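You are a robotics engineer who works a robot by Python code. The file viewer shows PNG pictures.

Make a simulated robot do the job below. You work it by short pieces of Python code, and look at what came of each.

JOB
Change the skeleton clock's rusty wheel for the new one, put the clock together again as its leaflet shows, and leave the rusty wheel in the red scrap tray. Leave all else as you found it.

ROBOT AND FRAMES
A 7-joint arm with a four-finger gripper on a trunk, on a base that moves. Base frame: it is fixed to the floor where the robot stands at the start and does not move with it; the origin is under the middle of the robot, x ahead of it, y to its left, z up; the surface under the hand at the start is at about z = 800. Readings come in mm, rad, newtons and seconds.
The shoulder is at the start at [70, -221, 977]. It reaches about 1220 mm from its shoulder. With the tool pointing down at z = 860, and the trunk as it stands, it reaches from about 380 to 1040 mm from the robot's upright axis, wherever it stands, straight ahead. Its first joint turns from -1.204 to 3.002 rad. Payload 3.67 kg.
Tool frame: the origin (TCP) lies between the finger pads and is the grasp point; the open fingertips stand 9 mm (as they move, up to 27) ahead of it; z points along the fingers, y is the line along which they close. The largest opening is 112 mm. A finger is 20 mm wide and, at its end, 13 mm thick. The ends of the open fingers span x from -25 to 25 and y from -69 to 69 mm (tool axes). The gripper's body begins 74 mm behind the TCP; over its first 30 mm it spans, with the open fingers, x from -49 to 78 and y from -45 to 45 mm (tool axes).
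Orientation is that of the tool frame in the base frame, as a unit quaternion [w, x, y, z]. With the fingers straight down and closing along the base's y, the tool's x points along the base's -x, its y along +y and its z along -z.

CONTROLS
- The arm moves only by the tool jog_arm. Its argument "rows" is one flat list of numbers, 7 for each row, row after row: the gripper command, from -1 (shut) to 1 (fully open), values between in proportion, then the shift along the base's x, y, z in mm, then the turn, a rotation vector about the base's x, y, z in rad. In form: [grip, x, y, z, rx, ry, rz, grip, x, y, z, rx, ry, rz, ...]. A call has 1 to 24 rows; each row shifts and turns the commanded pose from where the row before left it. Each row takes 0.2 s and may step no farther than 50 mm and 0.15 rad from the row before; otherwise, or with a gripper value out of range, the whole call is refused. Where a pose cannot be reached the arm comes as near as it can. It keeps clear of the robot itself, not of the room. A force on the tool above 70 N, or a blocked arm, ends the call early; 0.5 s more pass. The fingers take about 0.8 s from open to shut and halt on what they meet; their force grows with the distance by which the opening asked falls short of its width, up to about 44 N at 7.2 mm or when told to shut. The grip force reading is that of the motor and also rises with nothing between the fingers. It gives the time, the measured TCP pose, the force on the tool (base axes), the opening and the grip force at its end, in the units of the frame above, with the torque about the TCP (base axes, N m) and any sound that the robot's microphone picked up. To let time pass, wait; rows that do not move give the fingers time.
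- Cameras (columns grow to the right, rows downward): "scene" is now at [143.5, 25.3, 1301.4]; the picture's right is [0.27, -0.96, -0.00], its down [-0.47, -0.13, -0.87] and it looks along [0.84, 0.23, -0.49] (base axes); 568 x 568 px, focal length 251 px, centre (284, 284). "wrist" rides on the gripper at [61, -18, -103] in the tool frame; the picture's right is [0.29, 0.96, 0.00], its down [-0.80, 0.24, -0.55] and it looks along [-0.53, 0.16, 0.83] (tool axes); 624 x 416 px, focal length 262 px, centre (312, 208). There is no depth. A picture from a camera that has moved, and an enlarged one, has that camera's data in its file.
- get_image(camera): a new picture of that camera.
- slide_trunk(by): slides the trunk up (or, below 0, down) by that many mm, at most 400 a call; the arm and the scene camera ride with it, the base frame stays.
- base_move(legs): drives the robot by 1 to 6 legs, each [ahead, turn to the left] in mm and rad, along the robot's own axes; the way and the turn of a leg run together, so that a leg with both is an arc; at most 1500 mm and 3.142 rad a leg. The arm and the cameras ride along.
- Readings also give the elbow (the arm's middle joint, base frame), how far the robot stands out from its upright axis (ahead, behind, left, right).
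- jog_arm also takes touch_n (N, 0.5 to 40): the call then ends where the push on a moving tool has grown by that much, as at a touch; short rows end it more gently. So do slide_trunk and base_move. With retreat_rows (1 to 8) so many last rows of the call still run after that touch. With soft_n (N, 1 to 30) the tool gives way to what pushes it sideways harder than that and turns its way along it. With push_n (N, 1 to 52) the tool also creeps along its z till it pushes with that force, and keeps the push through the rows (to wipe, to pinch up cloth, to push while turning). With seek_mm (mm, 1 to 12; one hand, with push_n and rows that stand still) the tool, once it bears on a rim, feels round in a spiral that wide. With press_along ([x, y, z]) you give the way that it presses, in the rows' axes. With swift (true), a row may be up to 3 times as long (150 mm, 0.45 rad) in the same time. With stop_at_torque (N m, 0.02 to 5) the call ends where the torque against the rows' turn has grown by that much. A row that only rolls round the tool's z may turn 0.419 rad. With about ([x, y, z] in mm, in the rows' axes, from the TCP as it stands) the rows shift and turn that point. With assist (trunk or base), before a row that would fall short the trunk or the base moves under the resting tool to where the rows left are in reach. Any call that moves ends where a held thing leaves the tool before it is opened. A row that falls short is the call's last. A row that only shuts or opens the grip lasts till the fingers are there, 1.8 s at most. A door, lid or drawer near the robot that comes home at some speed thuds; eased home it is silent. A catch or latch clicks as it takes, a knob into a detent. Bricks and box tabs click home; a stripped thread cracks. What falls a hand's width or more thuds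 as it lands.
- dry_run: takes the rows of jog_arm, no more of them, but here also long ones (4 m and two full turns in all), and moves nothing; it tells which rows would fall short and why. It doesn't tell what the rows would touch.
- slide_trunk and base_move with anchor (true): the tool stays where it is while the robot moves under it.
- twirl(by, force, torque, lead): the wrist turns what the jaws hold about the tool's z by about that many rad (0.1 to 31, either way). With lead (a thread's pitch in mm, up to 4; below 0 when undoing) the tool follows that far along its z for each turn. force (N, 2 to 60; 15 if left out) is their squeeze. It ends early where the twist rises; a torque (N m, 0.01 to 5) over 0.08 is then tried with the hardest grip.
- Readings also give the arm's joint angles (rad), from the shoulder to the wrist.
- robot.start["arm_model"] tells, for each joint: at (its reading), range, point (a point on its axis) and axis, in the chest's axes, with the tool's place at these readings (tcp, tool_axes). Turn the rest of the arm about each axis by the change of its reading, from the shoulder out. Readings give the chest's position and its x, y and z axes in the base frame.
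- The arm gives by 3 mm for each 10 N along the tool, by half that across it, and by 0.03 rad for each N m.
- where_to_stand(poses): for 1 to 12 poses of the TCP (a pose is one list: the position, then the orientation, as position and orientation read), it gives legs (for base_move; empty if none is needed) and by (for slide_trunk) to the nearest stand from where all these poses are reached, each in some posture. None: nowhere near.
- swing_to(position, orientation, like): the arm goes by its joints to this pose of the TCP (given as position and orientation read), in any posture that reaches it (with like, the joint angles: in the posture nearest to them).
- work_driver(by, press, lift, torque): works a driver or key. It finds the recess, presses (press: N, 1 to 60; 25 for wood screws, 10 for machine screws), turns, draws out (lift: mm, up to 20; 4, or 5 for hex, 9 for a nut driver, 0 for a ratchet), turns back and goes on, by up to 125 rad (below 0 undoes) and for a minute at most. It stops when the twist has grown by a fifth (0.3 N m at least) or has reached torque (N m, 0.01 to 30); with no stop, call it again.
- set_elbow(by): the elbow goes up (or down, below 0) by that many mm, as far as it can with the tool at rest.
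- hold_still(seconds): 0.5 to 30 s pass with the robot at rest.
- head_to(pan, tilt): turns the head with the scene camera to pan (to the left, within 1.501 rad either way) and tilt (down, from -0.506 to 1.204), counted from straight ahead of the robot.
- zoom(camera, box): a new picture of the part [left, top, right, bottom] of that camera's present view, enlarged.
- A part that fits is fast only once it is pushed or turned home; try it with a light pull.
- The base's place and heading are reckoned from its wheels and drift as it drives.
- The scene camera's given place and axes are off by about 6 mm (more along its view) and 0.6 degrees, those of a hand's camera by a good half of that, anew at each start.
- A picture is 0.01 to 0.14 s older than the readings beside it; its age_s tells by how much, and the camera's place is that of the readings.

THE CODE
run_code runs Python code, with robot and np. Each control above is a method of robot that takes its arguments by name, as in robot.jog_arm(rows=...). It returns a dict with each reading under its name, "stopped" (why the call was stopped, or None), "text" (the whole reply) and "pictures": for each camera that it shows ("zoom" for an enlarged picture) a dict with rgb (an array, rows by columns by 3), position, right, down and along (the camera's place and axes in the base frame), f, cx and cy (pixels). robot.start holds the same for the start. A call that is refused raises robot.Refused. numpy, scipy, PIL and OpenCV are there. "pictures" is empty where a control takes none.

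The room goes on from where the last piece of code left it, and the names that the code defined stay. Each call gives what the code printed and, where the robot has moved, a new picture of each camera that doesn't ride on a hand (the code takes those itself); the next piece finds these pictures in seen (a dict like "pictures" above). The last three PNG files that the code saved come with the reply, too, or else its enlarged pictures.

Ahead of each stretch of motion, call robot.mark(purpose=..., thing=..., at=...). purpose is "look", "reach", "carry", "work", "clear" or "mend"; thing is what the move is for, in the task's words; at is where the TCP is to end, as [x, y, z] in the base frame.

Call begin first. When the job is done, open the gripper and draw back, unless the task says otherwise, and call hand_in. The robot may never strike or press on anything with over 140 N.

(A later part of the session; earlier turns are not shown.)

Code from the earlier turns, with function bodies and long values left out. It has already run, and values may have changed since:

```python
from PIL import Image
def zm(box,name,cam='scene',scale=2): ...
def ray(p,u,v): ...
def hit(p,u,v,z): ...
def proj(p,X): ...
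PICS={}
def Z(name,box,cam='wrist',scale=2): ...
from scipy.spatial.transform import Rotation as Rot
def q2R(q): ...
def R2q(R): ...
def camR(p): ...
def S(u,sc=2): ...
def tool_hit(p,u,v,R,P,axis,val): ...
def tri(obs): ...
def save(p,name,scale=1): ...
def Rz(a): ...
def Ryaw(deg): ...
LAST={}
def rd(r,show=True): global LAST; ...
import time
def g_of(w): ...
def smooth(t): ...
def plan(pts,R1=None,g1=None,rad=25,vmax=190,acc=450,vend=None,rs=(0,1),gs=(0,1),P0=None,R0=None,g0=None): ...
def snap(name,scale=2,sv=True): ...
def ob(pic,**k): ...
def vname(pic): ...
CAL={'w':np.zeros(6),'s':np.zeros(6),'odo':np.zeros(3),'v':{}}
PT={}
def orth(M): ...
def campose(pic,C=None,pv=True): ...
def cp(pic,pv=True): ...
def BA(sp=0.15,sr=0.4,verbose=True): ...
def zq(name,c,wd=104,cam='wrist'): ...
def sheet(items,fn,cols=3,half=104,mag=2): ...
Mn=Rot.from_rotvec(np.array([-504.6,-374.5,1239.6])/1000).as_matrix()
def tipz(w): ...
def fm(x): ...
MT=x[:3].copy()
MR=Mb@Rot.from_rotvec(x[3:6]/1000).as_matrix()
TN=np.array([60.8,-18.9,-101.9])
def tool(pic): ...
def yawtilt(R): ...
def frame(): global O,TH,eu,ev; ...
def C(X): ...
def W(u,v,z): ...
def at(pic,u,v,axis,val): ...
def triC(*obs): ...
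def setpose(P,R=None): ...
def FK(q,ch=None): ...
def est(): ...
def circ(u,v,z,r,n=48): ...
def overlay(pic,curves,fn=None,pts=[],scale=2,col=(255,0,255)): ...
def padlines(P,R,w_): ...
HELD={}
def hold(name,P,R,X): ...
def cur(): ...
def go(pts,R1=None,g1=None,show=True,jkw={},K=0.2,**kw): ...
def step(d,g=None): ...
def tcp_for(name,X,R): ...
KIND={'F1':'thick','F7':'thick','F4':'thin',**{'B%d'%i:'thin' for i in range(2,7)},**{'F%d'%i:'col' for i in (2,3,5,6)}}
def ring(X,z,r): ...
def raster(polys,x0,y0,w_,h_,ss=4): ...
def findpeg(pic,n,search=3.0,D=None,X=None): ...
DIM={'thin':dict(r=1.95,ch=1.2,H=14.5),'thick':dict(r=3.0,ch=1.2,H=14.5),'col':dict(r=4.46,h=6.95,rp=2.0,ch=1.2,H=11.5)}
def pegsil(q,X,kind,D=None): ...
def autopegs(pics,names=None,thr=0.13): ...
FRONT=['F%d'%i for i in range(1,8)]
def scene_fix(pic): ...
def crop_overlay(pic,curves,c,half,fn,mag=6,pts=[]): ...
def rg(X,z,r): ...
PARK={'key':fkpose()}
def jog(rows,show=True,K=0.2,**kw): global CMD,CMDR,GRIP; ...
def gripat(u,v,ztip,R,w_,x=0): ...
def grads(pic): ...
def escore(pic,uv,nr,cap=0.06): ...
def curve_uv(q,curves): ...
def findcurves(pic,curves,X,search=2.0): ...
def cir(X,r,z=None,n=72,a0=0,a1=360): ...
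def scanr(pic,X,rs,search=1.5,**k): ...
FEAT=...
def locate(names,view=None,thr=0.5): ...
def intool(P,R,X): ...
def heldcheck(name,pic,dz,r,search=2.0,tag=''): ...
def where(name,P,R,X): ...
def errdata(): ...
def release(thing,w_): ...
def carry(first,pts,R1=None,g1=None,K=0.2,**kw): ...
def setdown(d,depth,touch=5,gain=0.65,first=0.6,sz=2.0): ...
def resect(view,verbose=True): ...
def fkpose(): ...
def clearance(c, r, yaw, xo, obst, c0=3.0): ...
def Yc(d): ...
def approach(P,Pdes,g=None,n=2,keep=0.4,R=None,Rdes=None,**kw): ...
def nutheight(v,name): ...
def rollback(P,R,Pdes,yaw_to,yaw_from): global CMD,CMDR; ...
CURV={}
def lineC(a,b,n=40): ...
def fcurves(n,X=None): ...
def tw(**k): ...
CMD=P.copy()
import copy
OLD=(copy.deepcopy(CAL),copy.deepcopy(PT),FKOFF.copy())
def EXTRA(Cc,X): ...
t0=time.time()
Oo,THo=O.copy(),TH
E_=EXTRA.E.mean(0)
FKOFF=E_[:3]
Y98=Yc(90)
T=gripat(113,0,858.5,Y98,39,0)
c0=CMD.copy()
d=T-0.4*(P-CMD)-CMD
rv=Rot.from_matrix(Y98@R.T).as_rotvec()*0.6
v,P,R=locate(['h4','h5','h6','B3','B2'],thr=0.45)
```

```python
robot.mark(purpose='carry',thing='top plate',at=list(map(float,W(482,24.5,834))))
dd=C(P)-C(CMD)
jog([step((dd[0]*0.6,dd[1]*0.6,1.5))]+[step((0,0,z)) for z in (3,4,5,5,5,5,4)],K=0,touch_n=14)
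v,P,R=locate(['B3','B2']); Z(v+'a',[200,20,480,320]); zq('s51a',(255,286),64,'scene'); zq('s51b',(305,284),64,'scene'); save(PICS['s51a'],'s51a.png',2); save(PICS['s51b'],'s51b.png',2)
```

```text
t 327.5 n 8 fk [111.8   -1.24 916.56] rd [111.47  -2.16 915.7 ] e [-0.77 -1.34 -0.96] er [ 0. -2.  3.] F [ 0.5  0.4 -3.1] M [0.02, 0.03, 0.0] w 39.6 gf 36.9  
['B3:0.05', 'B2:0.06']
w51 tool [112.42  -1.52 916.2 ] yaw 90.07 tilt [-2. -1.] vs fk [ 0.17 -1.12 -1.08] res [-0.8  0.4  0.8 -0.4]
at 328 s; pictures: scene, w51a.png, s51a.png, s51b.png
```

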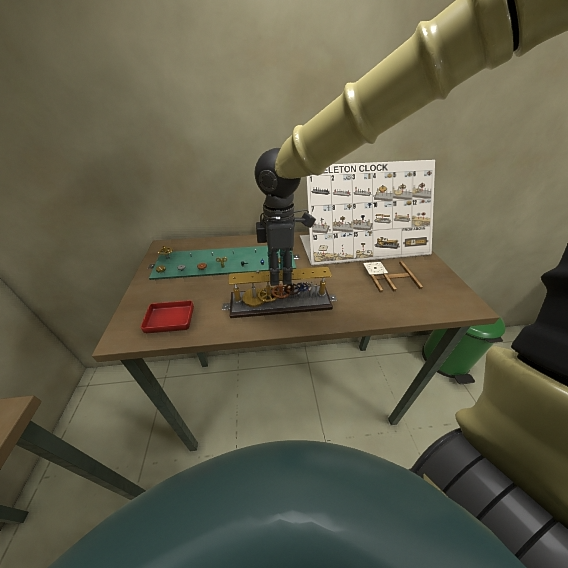

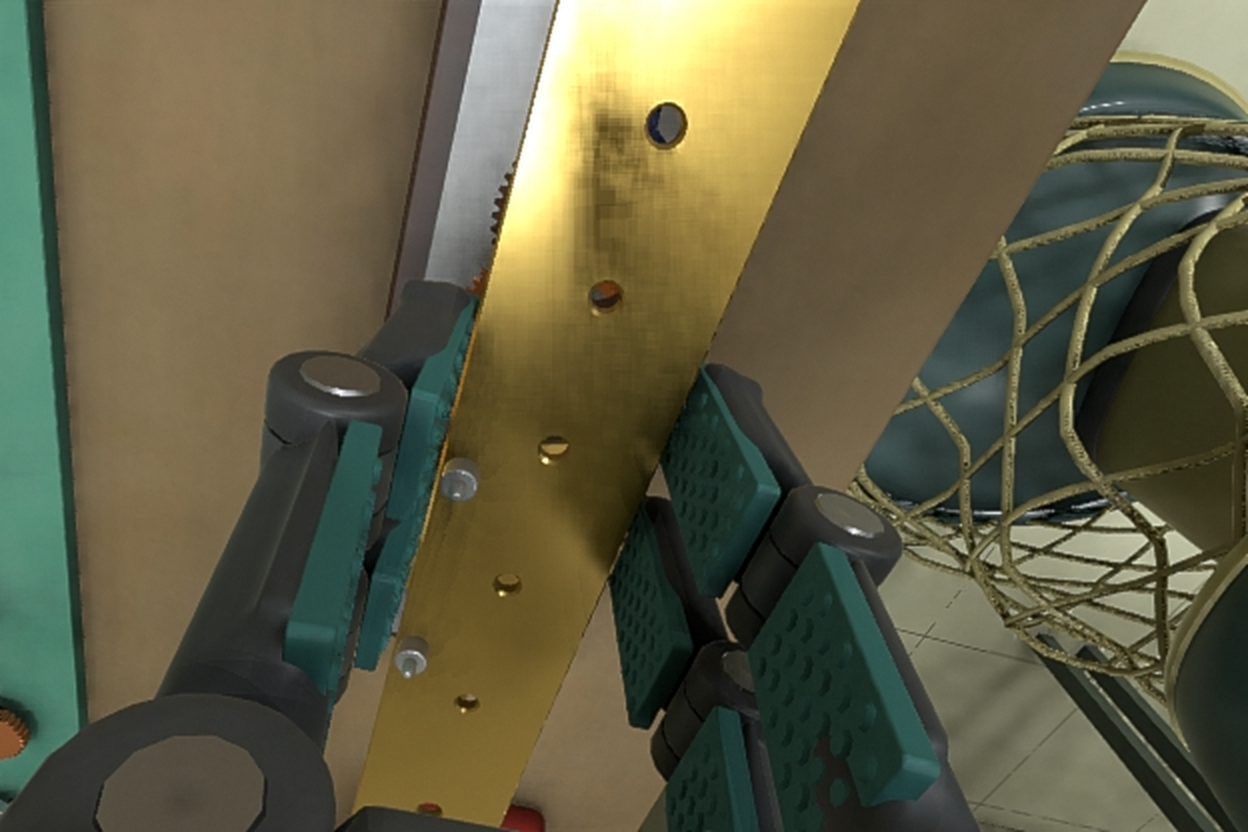

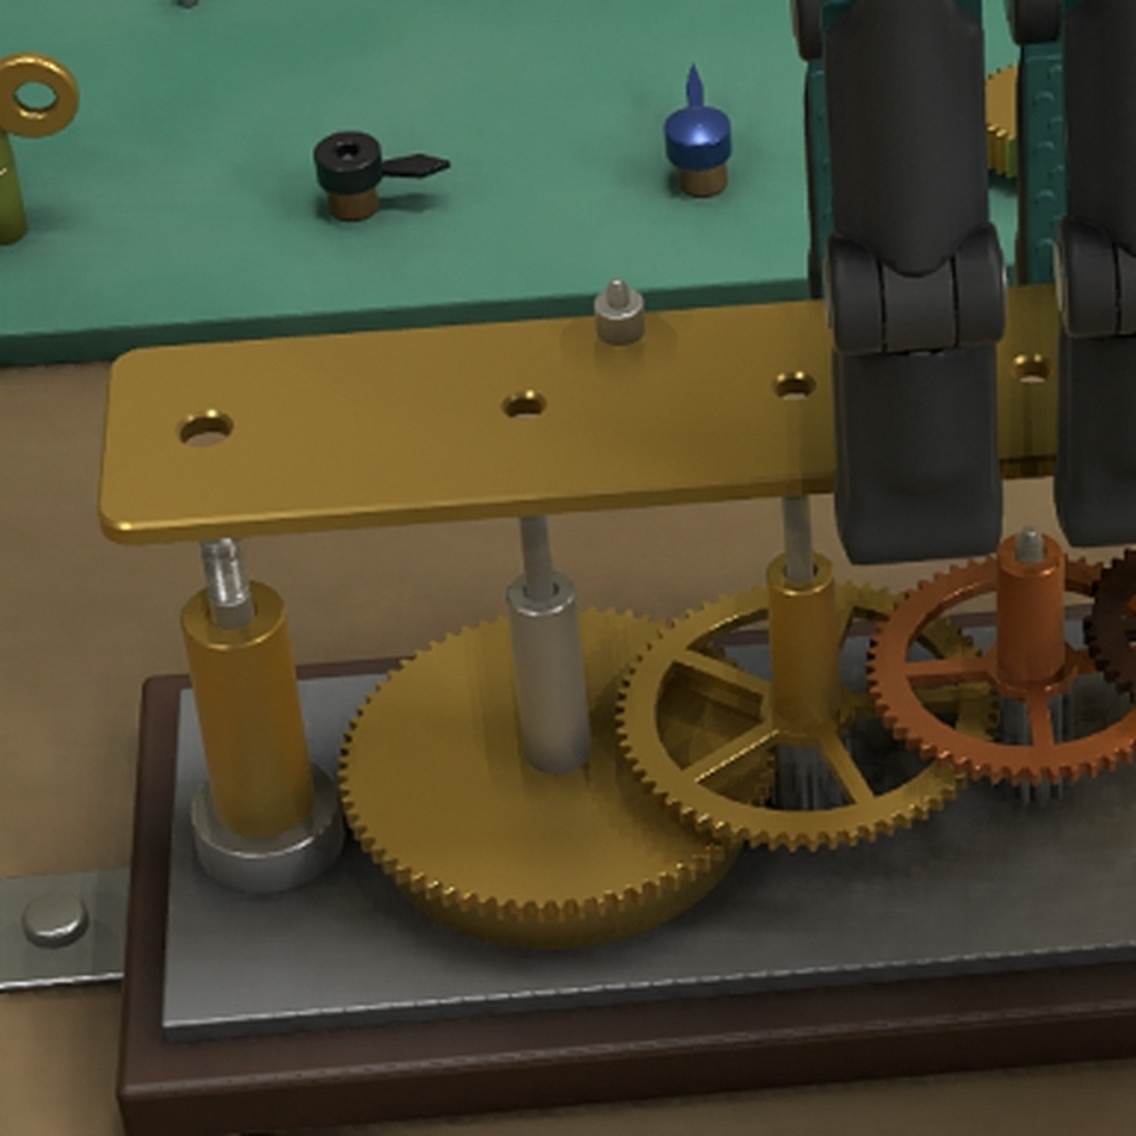

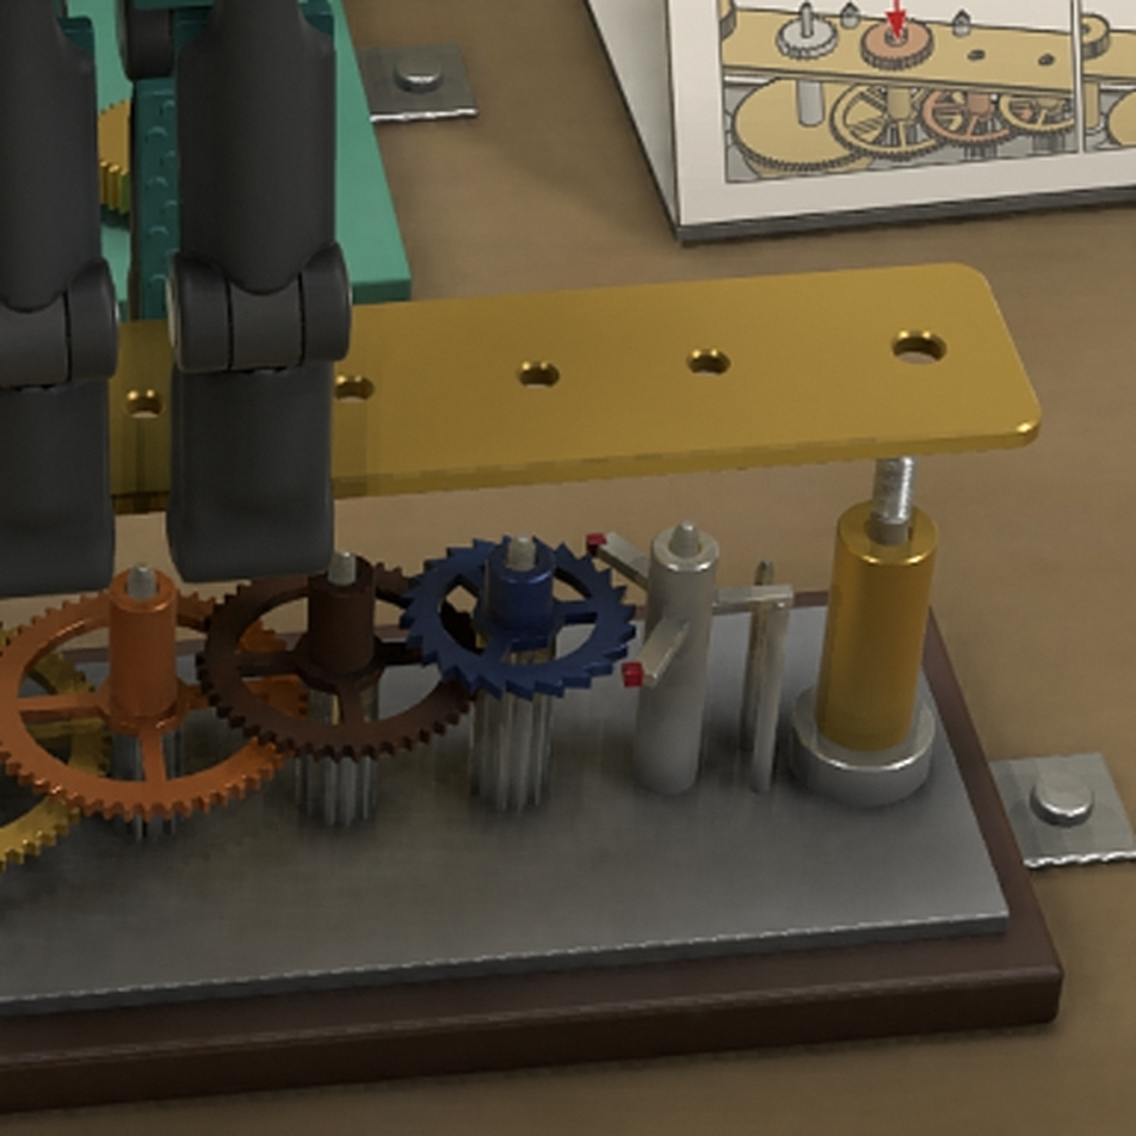

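```python
T=tcp_for('plate',W(482.8,25,813.3+5),Y98); c0=CMD.copy()
go([c0+[0,0,14],[T[0],T[1],c0[2]+14],T],Y98,rad=[8,30],vend=200)
v,P,R=locate([]); print(C(P+R@HELD['plate']['t'])); Z(v+'a',[150,0,520,320])
rails=[[W(u+a,5.6,809.7),W(u+a,135.1,809.7)] for u in (402.8,442.8,522.8) for a in (-4,4)]
overlay(v+'a',rails+padlines(P,R,39.6)); zq('tmp',(395,275),80,'scene'); save(PICS['tmp'],'o.png')
```

```text
t 331.9 n 18 fk [483.6   24.84 837.23] rd [483.42  24.26 836.4 ] e [ 1.73 -0.12 -1.26] er [-4. -2.  1.] F [-0.2 -0.5 -3.8] M [0.0, 0.02, -0.03] w 39.6 gf 37.0  
[]
w52 tool [483.26  24.48 837.34] yaw 90.03 tilt [-4. -0.] vs fk [-0.65 -0.86 -0.59] res []
[484.28  24.52 817.15]
at 332 s; pictures: scene, w52a.png, o.png
```

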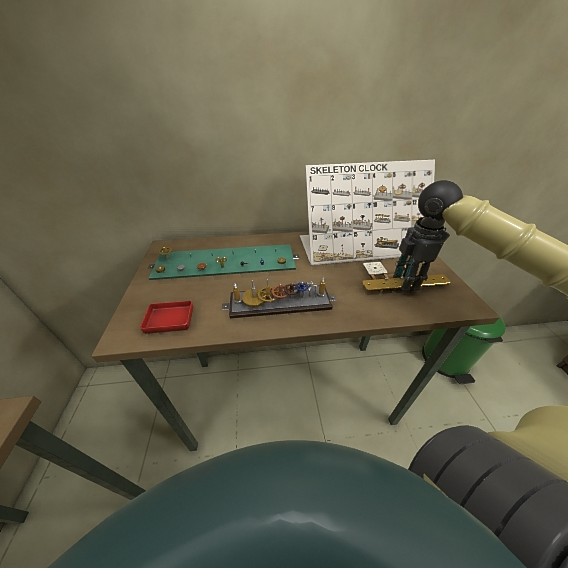

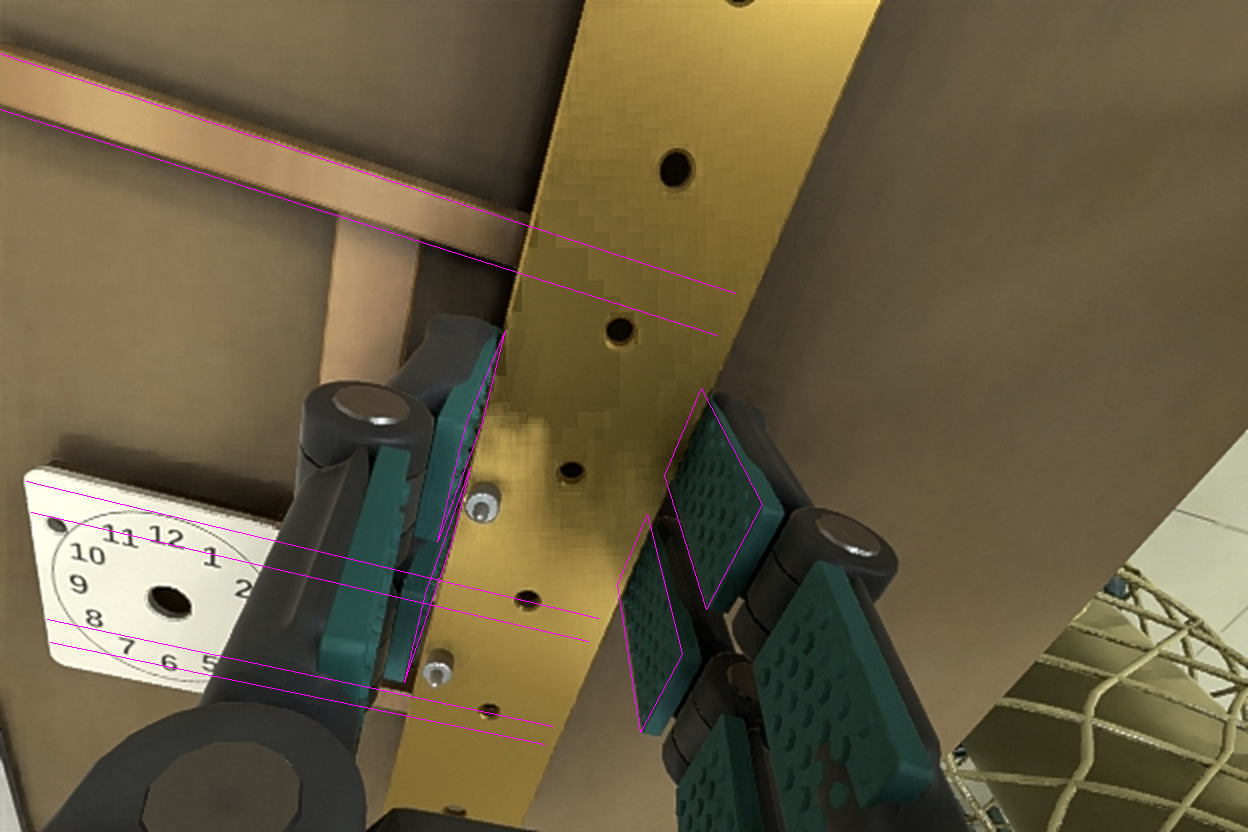

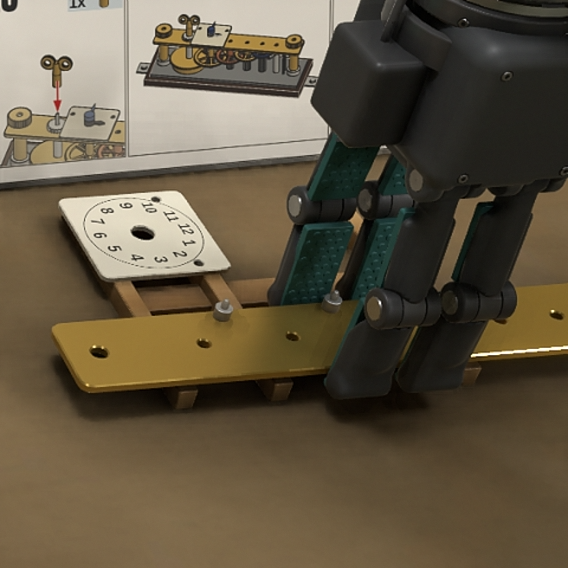

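```python
setdown((-0.5,0.3),7.5,touch=6,gain=1,first=1)
v,P,R=locate([]); print(C(P+R@HELD['plate']['t']),LAST['elbow'],LAST['joint angles']); PARK['plate']=(P.copy(),R.copy())
zq('s53a',(255,292),64,'scene'); zq('s53b',(303,290),48,'scene'); zq('s53c',(165,255),48,'scene'); save(PICS['s53b'],'s53b.png',2); save(PICS['s53c'],'s53c.png',1); zq('tmp',(405,280),80,'scene'); save(PICS['tmp'],'o.png')
```

```text
t 333.7 n 5 fk [481.13  26.1  833.28] rd [480.96  26.05 833.1 ] e [-0.24  0.84  0.  ] er [-2. -7.  2.] F [ 0.4  0.1 -1. ] M [-0.12, -0.09, -0.01] w 39.6 gf 36.8 stopped in row 5 (touch) 
[]
w53 tool [481.57  25.74 833.28] yaw 90.05 tilt [-2. -6.] vs fk [ 0.14 -0.32 -0.04] res []
[482.56  25.89 813.09] [424.6, -638.6, 937.7] [2.553, 1.688, 0.819, 2.112, -1.545, -1.813, -0.843]
at 334 s; pictures: scene, s53b.png, s53c.png, o.png
```

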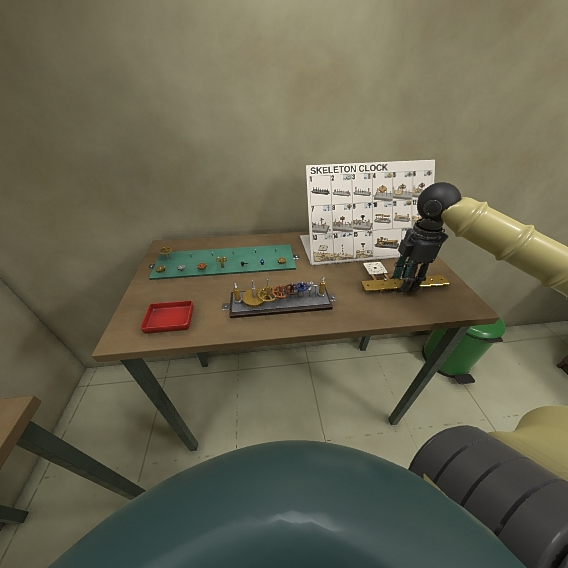

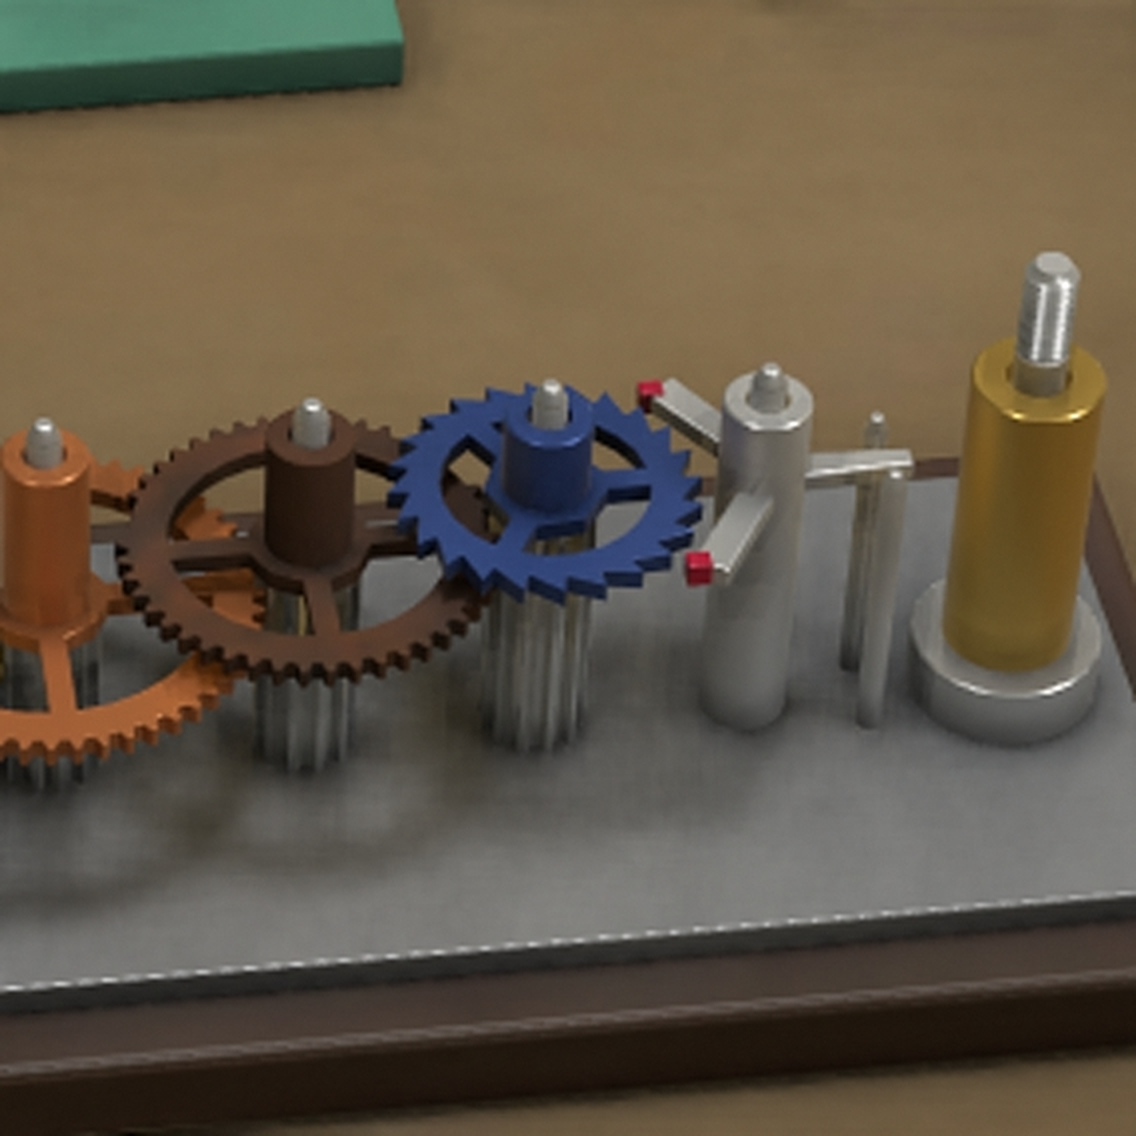

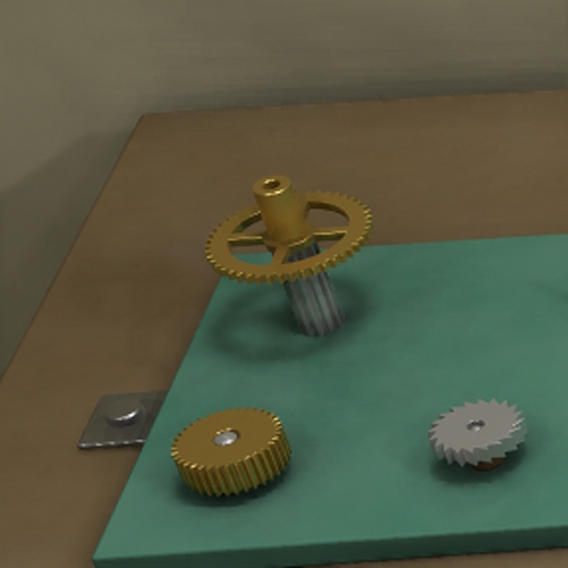

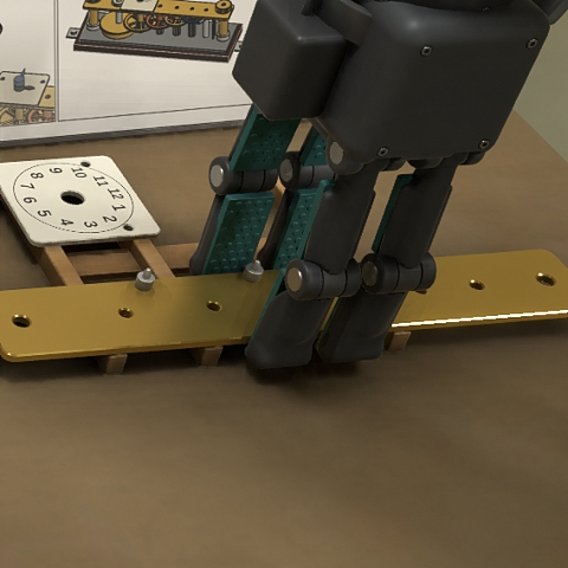

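```python
for n,uv,vv in [('p4',(45,421),0),('p5',(311,401),0),('p6',(551,382),0),('p7',(771,366),0),('studR',(1052,262),0),
  ('blue L',(385,500),0),('blue R',(707,490),0),('blue front top',(565,590),-17.5),('blue front bot',(565,603),-17.5),('bhub L',(505,418),0),('bhub R',(594,412),0),('bhub front top',(550,443),-5),('bhub front bot',(547,515),-5),('bpin foot',(535,752),-6),
  ('rust L',(114,548),0),('rust front top',(325,672),-21.5),('rust front bot',(325,686),-21.5),('rhub front top',(311,463),-5),('rhub front bot',(308,568),-5),('rfoot',(305,772),-6),('cop R',(268,600),0),('cop front top',(50,752),-26),('cop front bot',(50,765),-26)]:
    print(n,at('s53b',*uv,'v',vv),end=' | ')
print()
for n,uv in [('pal front',(699,557)),('pal back',(649,386)),('arm front end',(722,572)),('arm back end',(675,382))]: print(n,at('s53b',*uv,'z',854))
print('foot',at('s53b',535,752,'z',815),'steel edge',at('s53b',500,948,'v',-37))
```

```text
p4 [115.27   0.   865.87] | p5 [144.5    0.   865.82] | p6 [171.07   0.   865.91] | p7 [195.59  -0.   865.79] | studR [225.91  -0.   877.7 ] | blue L [153.1   -0.   850.45] | blue R [189.56   0.   848.18] | blue front top [170.32 -17.5  851.  ] | blue front bot [170.41 -17.5  849.06] | bhub L [166.15   0.   861.19] | bhub R [176.09   0.   861.06] | bhub front top [170.31  -5.   861.45] | bhub front bot [170.46  -5.   850.85] | bpin foot [170.51  -6.   815.33] | rust L [122.78   0.   846.44] | rust front top [143.44 -21.5  845.39] | rust front bot [143.49 -21.5  843.29] | rhub front top [143.9   -5.   861.23] | rhub front bot [143.86  -5.   845.73] | rfoot [143.94  -6.   815.14] | cop R [140.18   0.   836.73] | cop front top [112.83 -26.   841.06] | cop front bot [112.81 -26.   839.1 ] | 
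pal front [185.03 -17.16 854.  ]
pal back [184.79  11.72 854.  ]
arm front end [187.06 -19.84 854.  ]
arm back end [187.83  12.07 854.  ]
foot [170.58  -5.67 815.  ] steel edge [161.36 -37.   816.12]
at 334 s; pictures: none, as the robot has not moved
```

```python
release('top plate',48)
Tb=gripat(171.05,0.03,846.5,Y98,35,-16); c0=CMD.copy()
robot.mark(purpose='reach',thing='blue escape wheel',at=list(map(float,Tb)))
go([[c0[0],c0[1],930],[Tb[0],Tb[1],935],Tb+[0,0,10]],Y98,g_of(46),rad=[35,20],vend=200)
print(LAST['elbow'],LAST['joint angles'])
for n,u in dict(p4=115.0,p5=144.5,p6=171.05,p7=195.55).items(): PT[n]=W(u,0.03,865.6)
PT['studR']=W(226,-0.05,877.2); PT['studL']=W(0,-0.05,877.2)
v,P,R=locate(['B4','B5','B6','matFR']); Z(v+'a',[200,0,500,300])
overlay(v+'a',[cir(PT['p6'],18.2,850.3),cir(PT['p6'],5,861.2),cir(PT['p5'],21.7,845.4),cir(PT['p7'],5,861.2)]+padlines(P,R,46),pts=[PT[n] for n in ('p4','p5','p6','p7','studR','cpin')])
```

```text
t 334.3 n 1 fk [481.05  25.96 833.33] rd [480.73  25.89 833.  ] e [-0.32  0.7   0.06] er [-1.  1.  0.] F [ 0.1 -0.2 -0.2] M [-0.01, 0.02, -0.02] w 47.5 gf 0.1  
t 338.3 n 18 fk [186.7   -0.24 883.81] rd [185.89  -0.27 883.2 ] e [-0.35 -0.27  0.35] er [-0.  1.  0.] F [-0.2  0.5  1. ] M [0.01, 0.02, 0.02] w 46.8 gf 0.1  
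[579.8, -484.2, 1175.9] [2.41, 1.054, 0.883, 2.236, -1.222, -1.403, -0.295]
['B4 NO None', 'matFR:0.75']
w54 tool [186.83  -0.92 883.63] yaw 90.02 tilt [-0.  3.] vs fk [-0.8  -0.64 -0.65] res [ 0.2 -0. ]
at 338 s; pictures: scene, w54a.png
```

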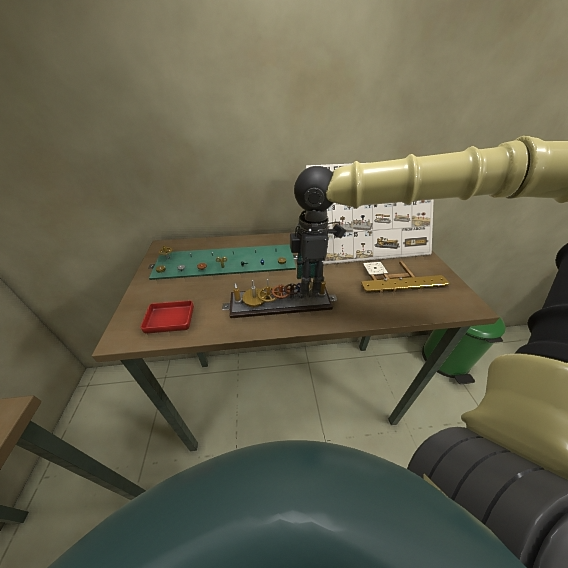

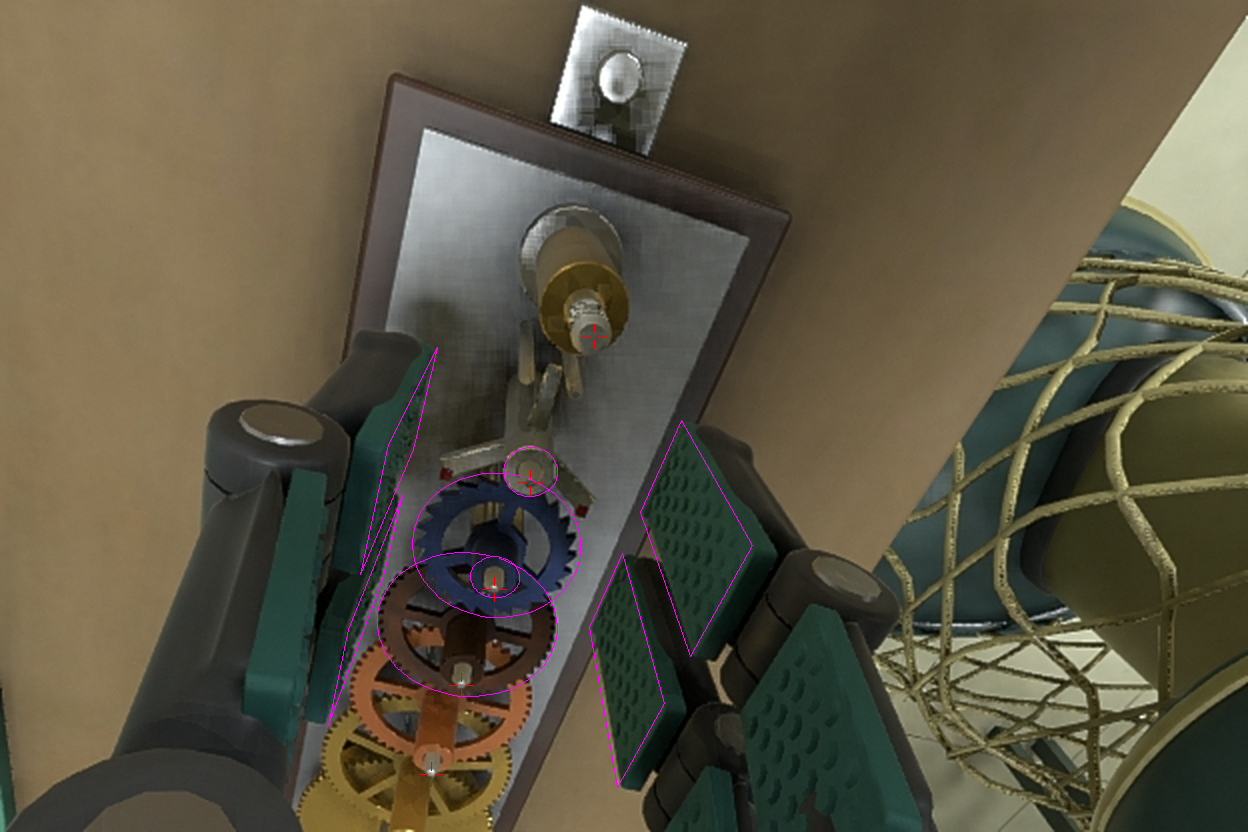

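```python
print('stFR',triC(('s1b',992,762),('s0c2',957,897),('w0clock',142,157),('w54a',749,237),('w44a',484,20)))
print('stBR',triC(('w1b',72,219),('w54a',424,128),('s53b',1000,480))[0],at('w1b',72,219,'z',815.3),at('w54a',424,128,'z',815.3))
print('stFL',triC(('s1a',179,908),('w34a',547,31),('w1a',869,548),('w3b',657,561)))
print('stBL',triC(('w6a',263,535),('w38a',861,12),('w19a',197,766)))
for n,c,(su,sv) in [('stFR',(243,-37,815.3),(-1,1)),('stBR',(243,37,815.3),(-1,-1)),('stFL',(-17,-37,815.3),(1,1)),('stBL',(-17,37,815.3),(1,-1))]:
    c=np.array(c,float); PT[n]=W(*c); CURV[n]=[lineC(c+[su*1,0,0],c+[su*14,0,0])-PT[n],lineC(c+[0,sv*1,0],c+[0,sv*14,0])-PT[n]]; FEAT[n]=[(8,0)]
for n in ('stFR','stBR','studR','p6','p7','p5'): zq(v+n,proj(cp(v),PT[n]))
print([scanr(v+'studR',PT['studR'],np.arange(1.5,3.2,0.05)),scanr(v+'p7',PT['p7']-[0,0,4.4],np.arange(4.3,5.3,0.05)),scanr(v+'p6',PT['p6']-[0,0,4.4],np.arange(4.3,5.3,0.05))])
im=Image.new('RGB',(1248,832))
for i,n in enumerate(['studR','p6','stFR','stBR']): im.paste(Image.fromarray(PICS[v+n]['rgb'].astype(np.uint8)),((i%2)*624,(i//2)*416))
im.save('o.png')
```

```text
stFR (array([240.57, -35.64, 814.38]), [0.11, 0.1, 0.38, 0.52, 0.22])
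stBR [238.61  36.39 811.82] [240.57  35.61 815.3 ] [240.48  35.73 815.3 ]
stFL (array([-14.98, -35.71, 814.32]), [0.08, 0.09, 0.3, 0.17])
stBL (array([-15.19,  35.39, 814.66]), [0.14, 0.07, 0.1])
[(2.95, 0.59, array([-0.42, -0.32])), (4.95, 0.67, array([-0.24, -0.23])), (4.7, 0.63, array([-0.13, -0.15]))]
at 338 s; pictures: o.png
```

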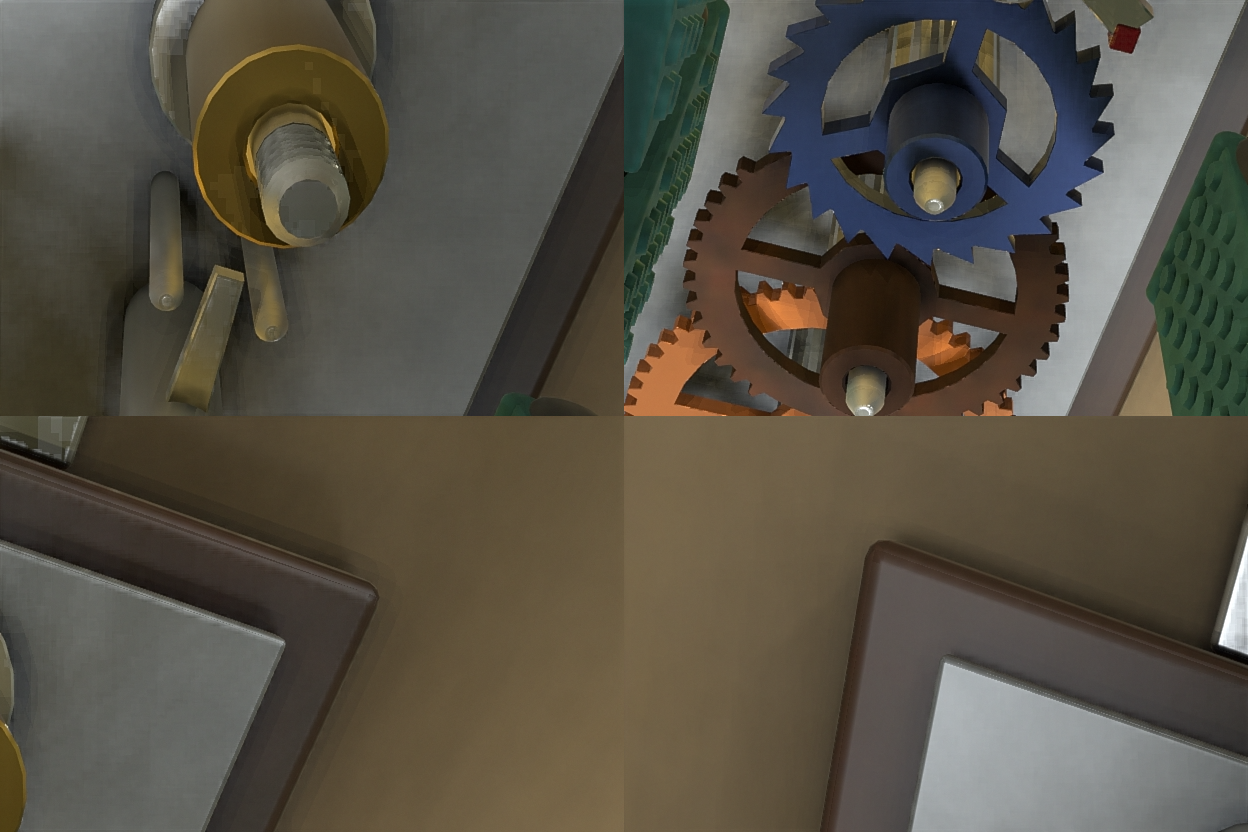

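```python
for n,c,(su,sv) in [('stFR',(240.9,-35.8,814.5),(-1,1)),('stBR',(240.9,35.8,814.5),(-1,-1)),('stFL',(-15.1,-35.8,814.5),(1,1)),('stBL',(-15.1,35.8,814.5),(1,-1))]:
    c=np.array(c,float); PT[n]=W(*c); CURV[n]=[lineC(c+[su*1,0,0],c+[su*14,0,0])-PT[n],lineC(c+[0,sv*1,0],c+[0,sv*14,0])-PT[n]]; FEAT[n]=[(8,0)]
FEAT['studR']=FEAT['studL']=[(1.95,0),(2.95,-1.0)]
for n in ('p4','p5','p6','p7'): FEAT[n]=[(4.85,-4.4)]
v,P,R=locate(['studR','p7','p6','stFR','stBR'],v,0.45); print('blue rim centre in tool',intool(P,R,W(171.05,0.03,850.3)))
Tb=gripat(171.05,0.03,846.3,Y98,35,-16)
approach(P,Tb,g_of(42),n=4,touch_n=4)
v,P,R=locate(['studR','p7','p6','stFR','stBR'],thr=0.45); print('blue rim centre in tool',intool(P,R,W(171.05,0.03,850.3)))
Z(v+'a',[230,130,440,290]); overlay(v+'a',padlines(P,R,LAST['grip_width']))
```

```text
['studR:0.54', 'p7:0.6', 'p6:0.56', 'stFR:0.83', 'stBR:0.82']
w54 tool [186.9   -1.09 883.99] yaw 89.99 tilt [0. 3.] vs fk [-0.73 -0.81 -0.3 ] res [ 1.1 -0.2  0.9 -1.1  1.3  0.9 -0.3  1.7 -2.3  1.3 -0.9 -5.8]
blue rim centre in tool [-15.83  -1.21  33.69]
t 339.8 n 4 fk [186.82   1.41 872.55] rd [186.78   1.61 872.6 ] e [-0.26  0.95 -0.53] er [1. 4. 0.] F [ 1.6 -0.8  0.2] M [-0.02, 0.01, -0.01] w 41.6 gf 0.0  
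['studR:0.58', 'p7:0.62', 'p6:0.49', 'stFR:0.83', 'stBR:0.81']
w55 tool [186.79   0.61 872.95] yaw 89.96 tilt [2. 4.] vs fk [-0.2  -0.52  0.58] res [ 0.7  0.   1.4 -1.1  0.3  2.1 -2.9  2.5 -0.3 -4. ]
blue rim centre in tool [-15.69   0.51  22.68]
at 340 s; pictures: scene, w55a.png
```

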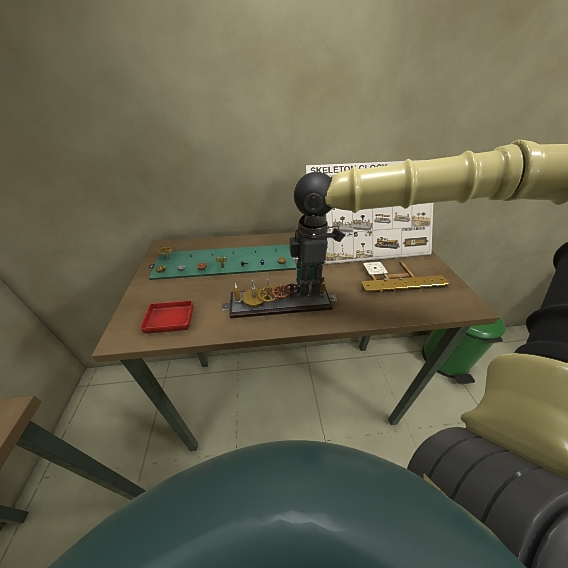

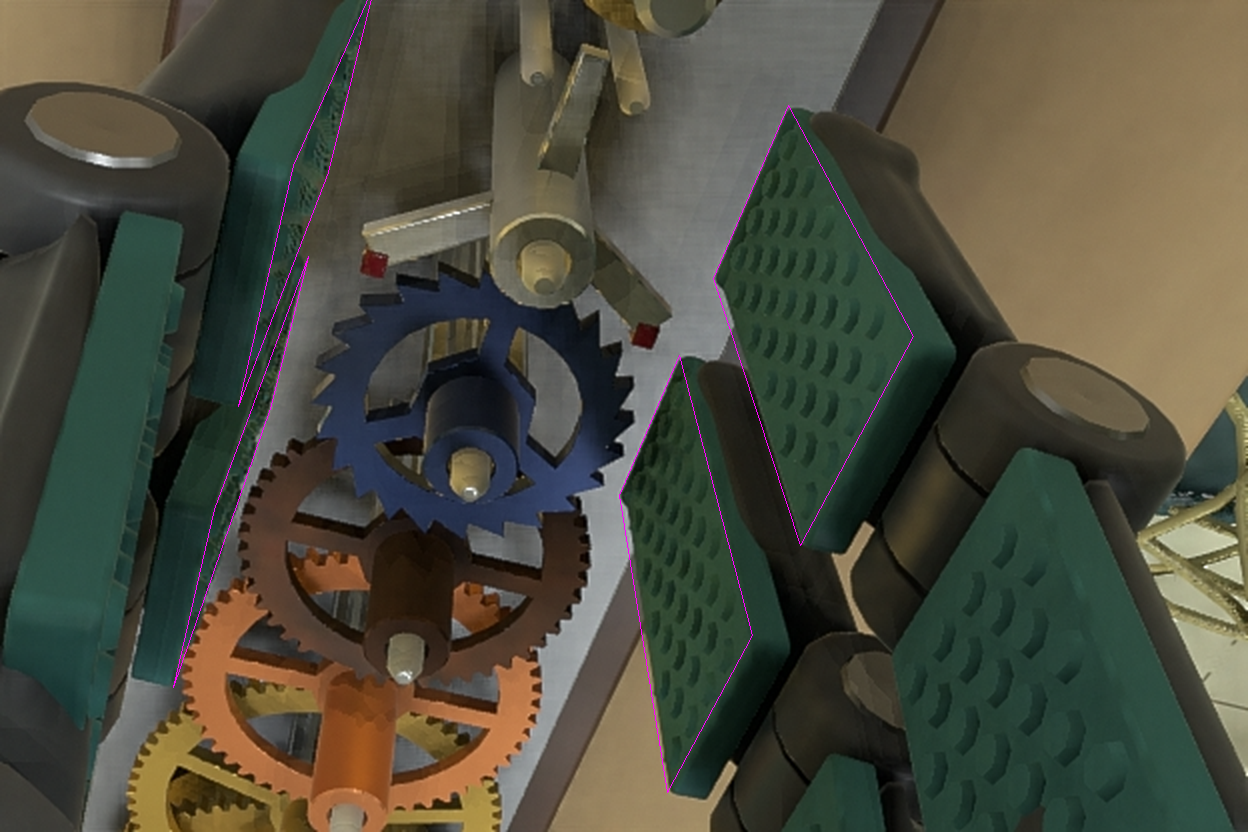

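```python
jog([step((0,-0.3,0),g_of(38)),step((0,0,0),g_of(27.5))],K=0)
v,P,R=locate(['studR','p7','stFR','stBR'],thr=0.45); hold('esc',P,R,W(171.05,0.03,861.2))
Z(v+'a',[250,170,400,270]); heldcheck('esc',v+'a',0,4.85); overlay(v+'a',[cir(PT['p6'],18.2,850.3),cir(PT['p6'],4.85,861.2)]); ESCREF=v+'a'
```

```text
t 340.7 n 2 fk [186.04   0.   872.47] rd [186.61  -0.18 872.  ] e [-1.04 -0.15 -0.61] er [ 3.  2. -1.] F [ 0.1 -0.5  1.3] M [0.04, 0.05, 0.0] w 32.7 gf 25.7  
['studR:0.56', 'p7:0.66', 'stFR:0.83', 'stBR:0.81']
w56 tool [185.76  -0.11 872.7 ] yaw 89.86 tilt [3. 3.] vs fk [ 0.16 -0.22 -0.11] res [ 0.9  0.6  0.9 -0.3 -1.8  2.2 -0.2 -3.5]
held esc [-14.68  -0.13  11.55]
esc in tool [-14.24  -0.17  11.55] was [-14.68  -0.13  11.55] score 0.56
at 341 s; pictures: scene, w56a.png
```

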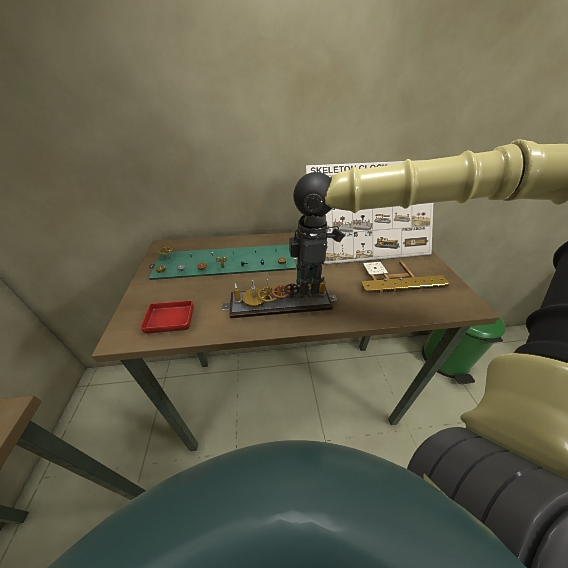

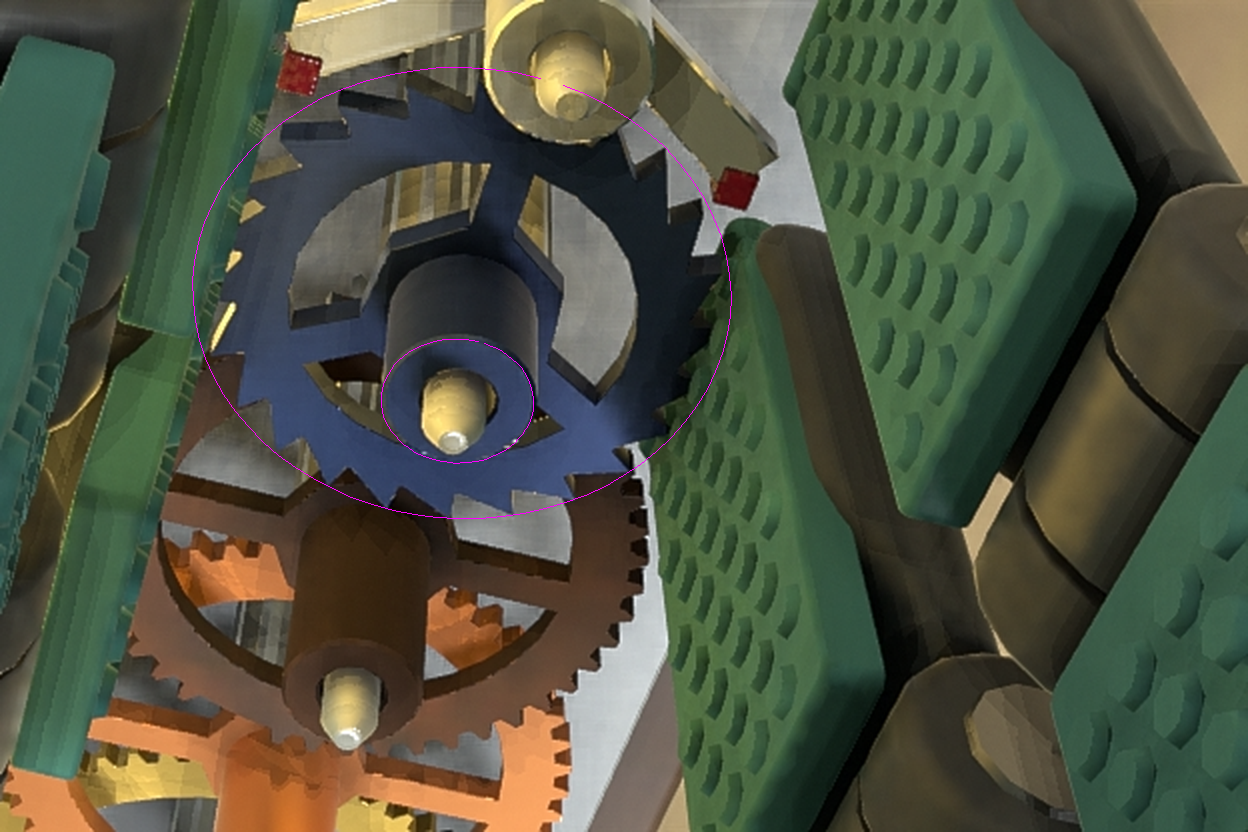

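```python
HELD['esc']['t']=np.array([-14.3,-0.17,11.55])
robot.mark(purpose='carry',thing='blue escape wheel',at=list(map(float,W(67,240,864.5))))
dd=C(P)-C(CMD)
jog([step((dd[0]*0.6,dd[1]*0.6,2))]+[step((0,0,5))]*12,K=0,touch_n=10)
v,P,R=locate(['studR','p7','stFR','stBR'],thr=0.45); Z(v+'a',[250,150,400,270]); heldcheck('esc',v+'a',0,4.85)
X=P+R@HELD['esc']['t']; overlay(v+'a',[cir(X,17.6,X[2]-10.9),cir(X,4.85),cir(X,6,X[2]-46.2)]); zq('s57a',(303,280),48,'scene'); save(PICS['s57a'],'o.png',2)
```

```text
t 344.0 n 13 fk [185.58   1.08 934.5 ] rd [186.37   0.87 934.3 ] e [-0.71  1.08 -0.58] er [ 2.  3. -0.] F [ 0.1 -0.2 -0.2] M [-0.02, 0.04, 0.0] w 32.7 gf 25.2  
['studR:0.57', 'p7:0.47', 'stFR:0.83', 'stBR:0.83']
w57 tool [185.46   0.43 934.8 ] yaw 89.93 tilt [2. 4.] vs fk [ 0.55 -0.78  0.23] res [ 0.7 -0.5  1.3  1.6 -1.9  1.6 -0.3 -3.9]
esc in tool [-14.66  -0.23  11.55] was [-14.3   -0.17  11.55] score 0.51
at 344 s; pictures: scene, w57a.png, o.png
```

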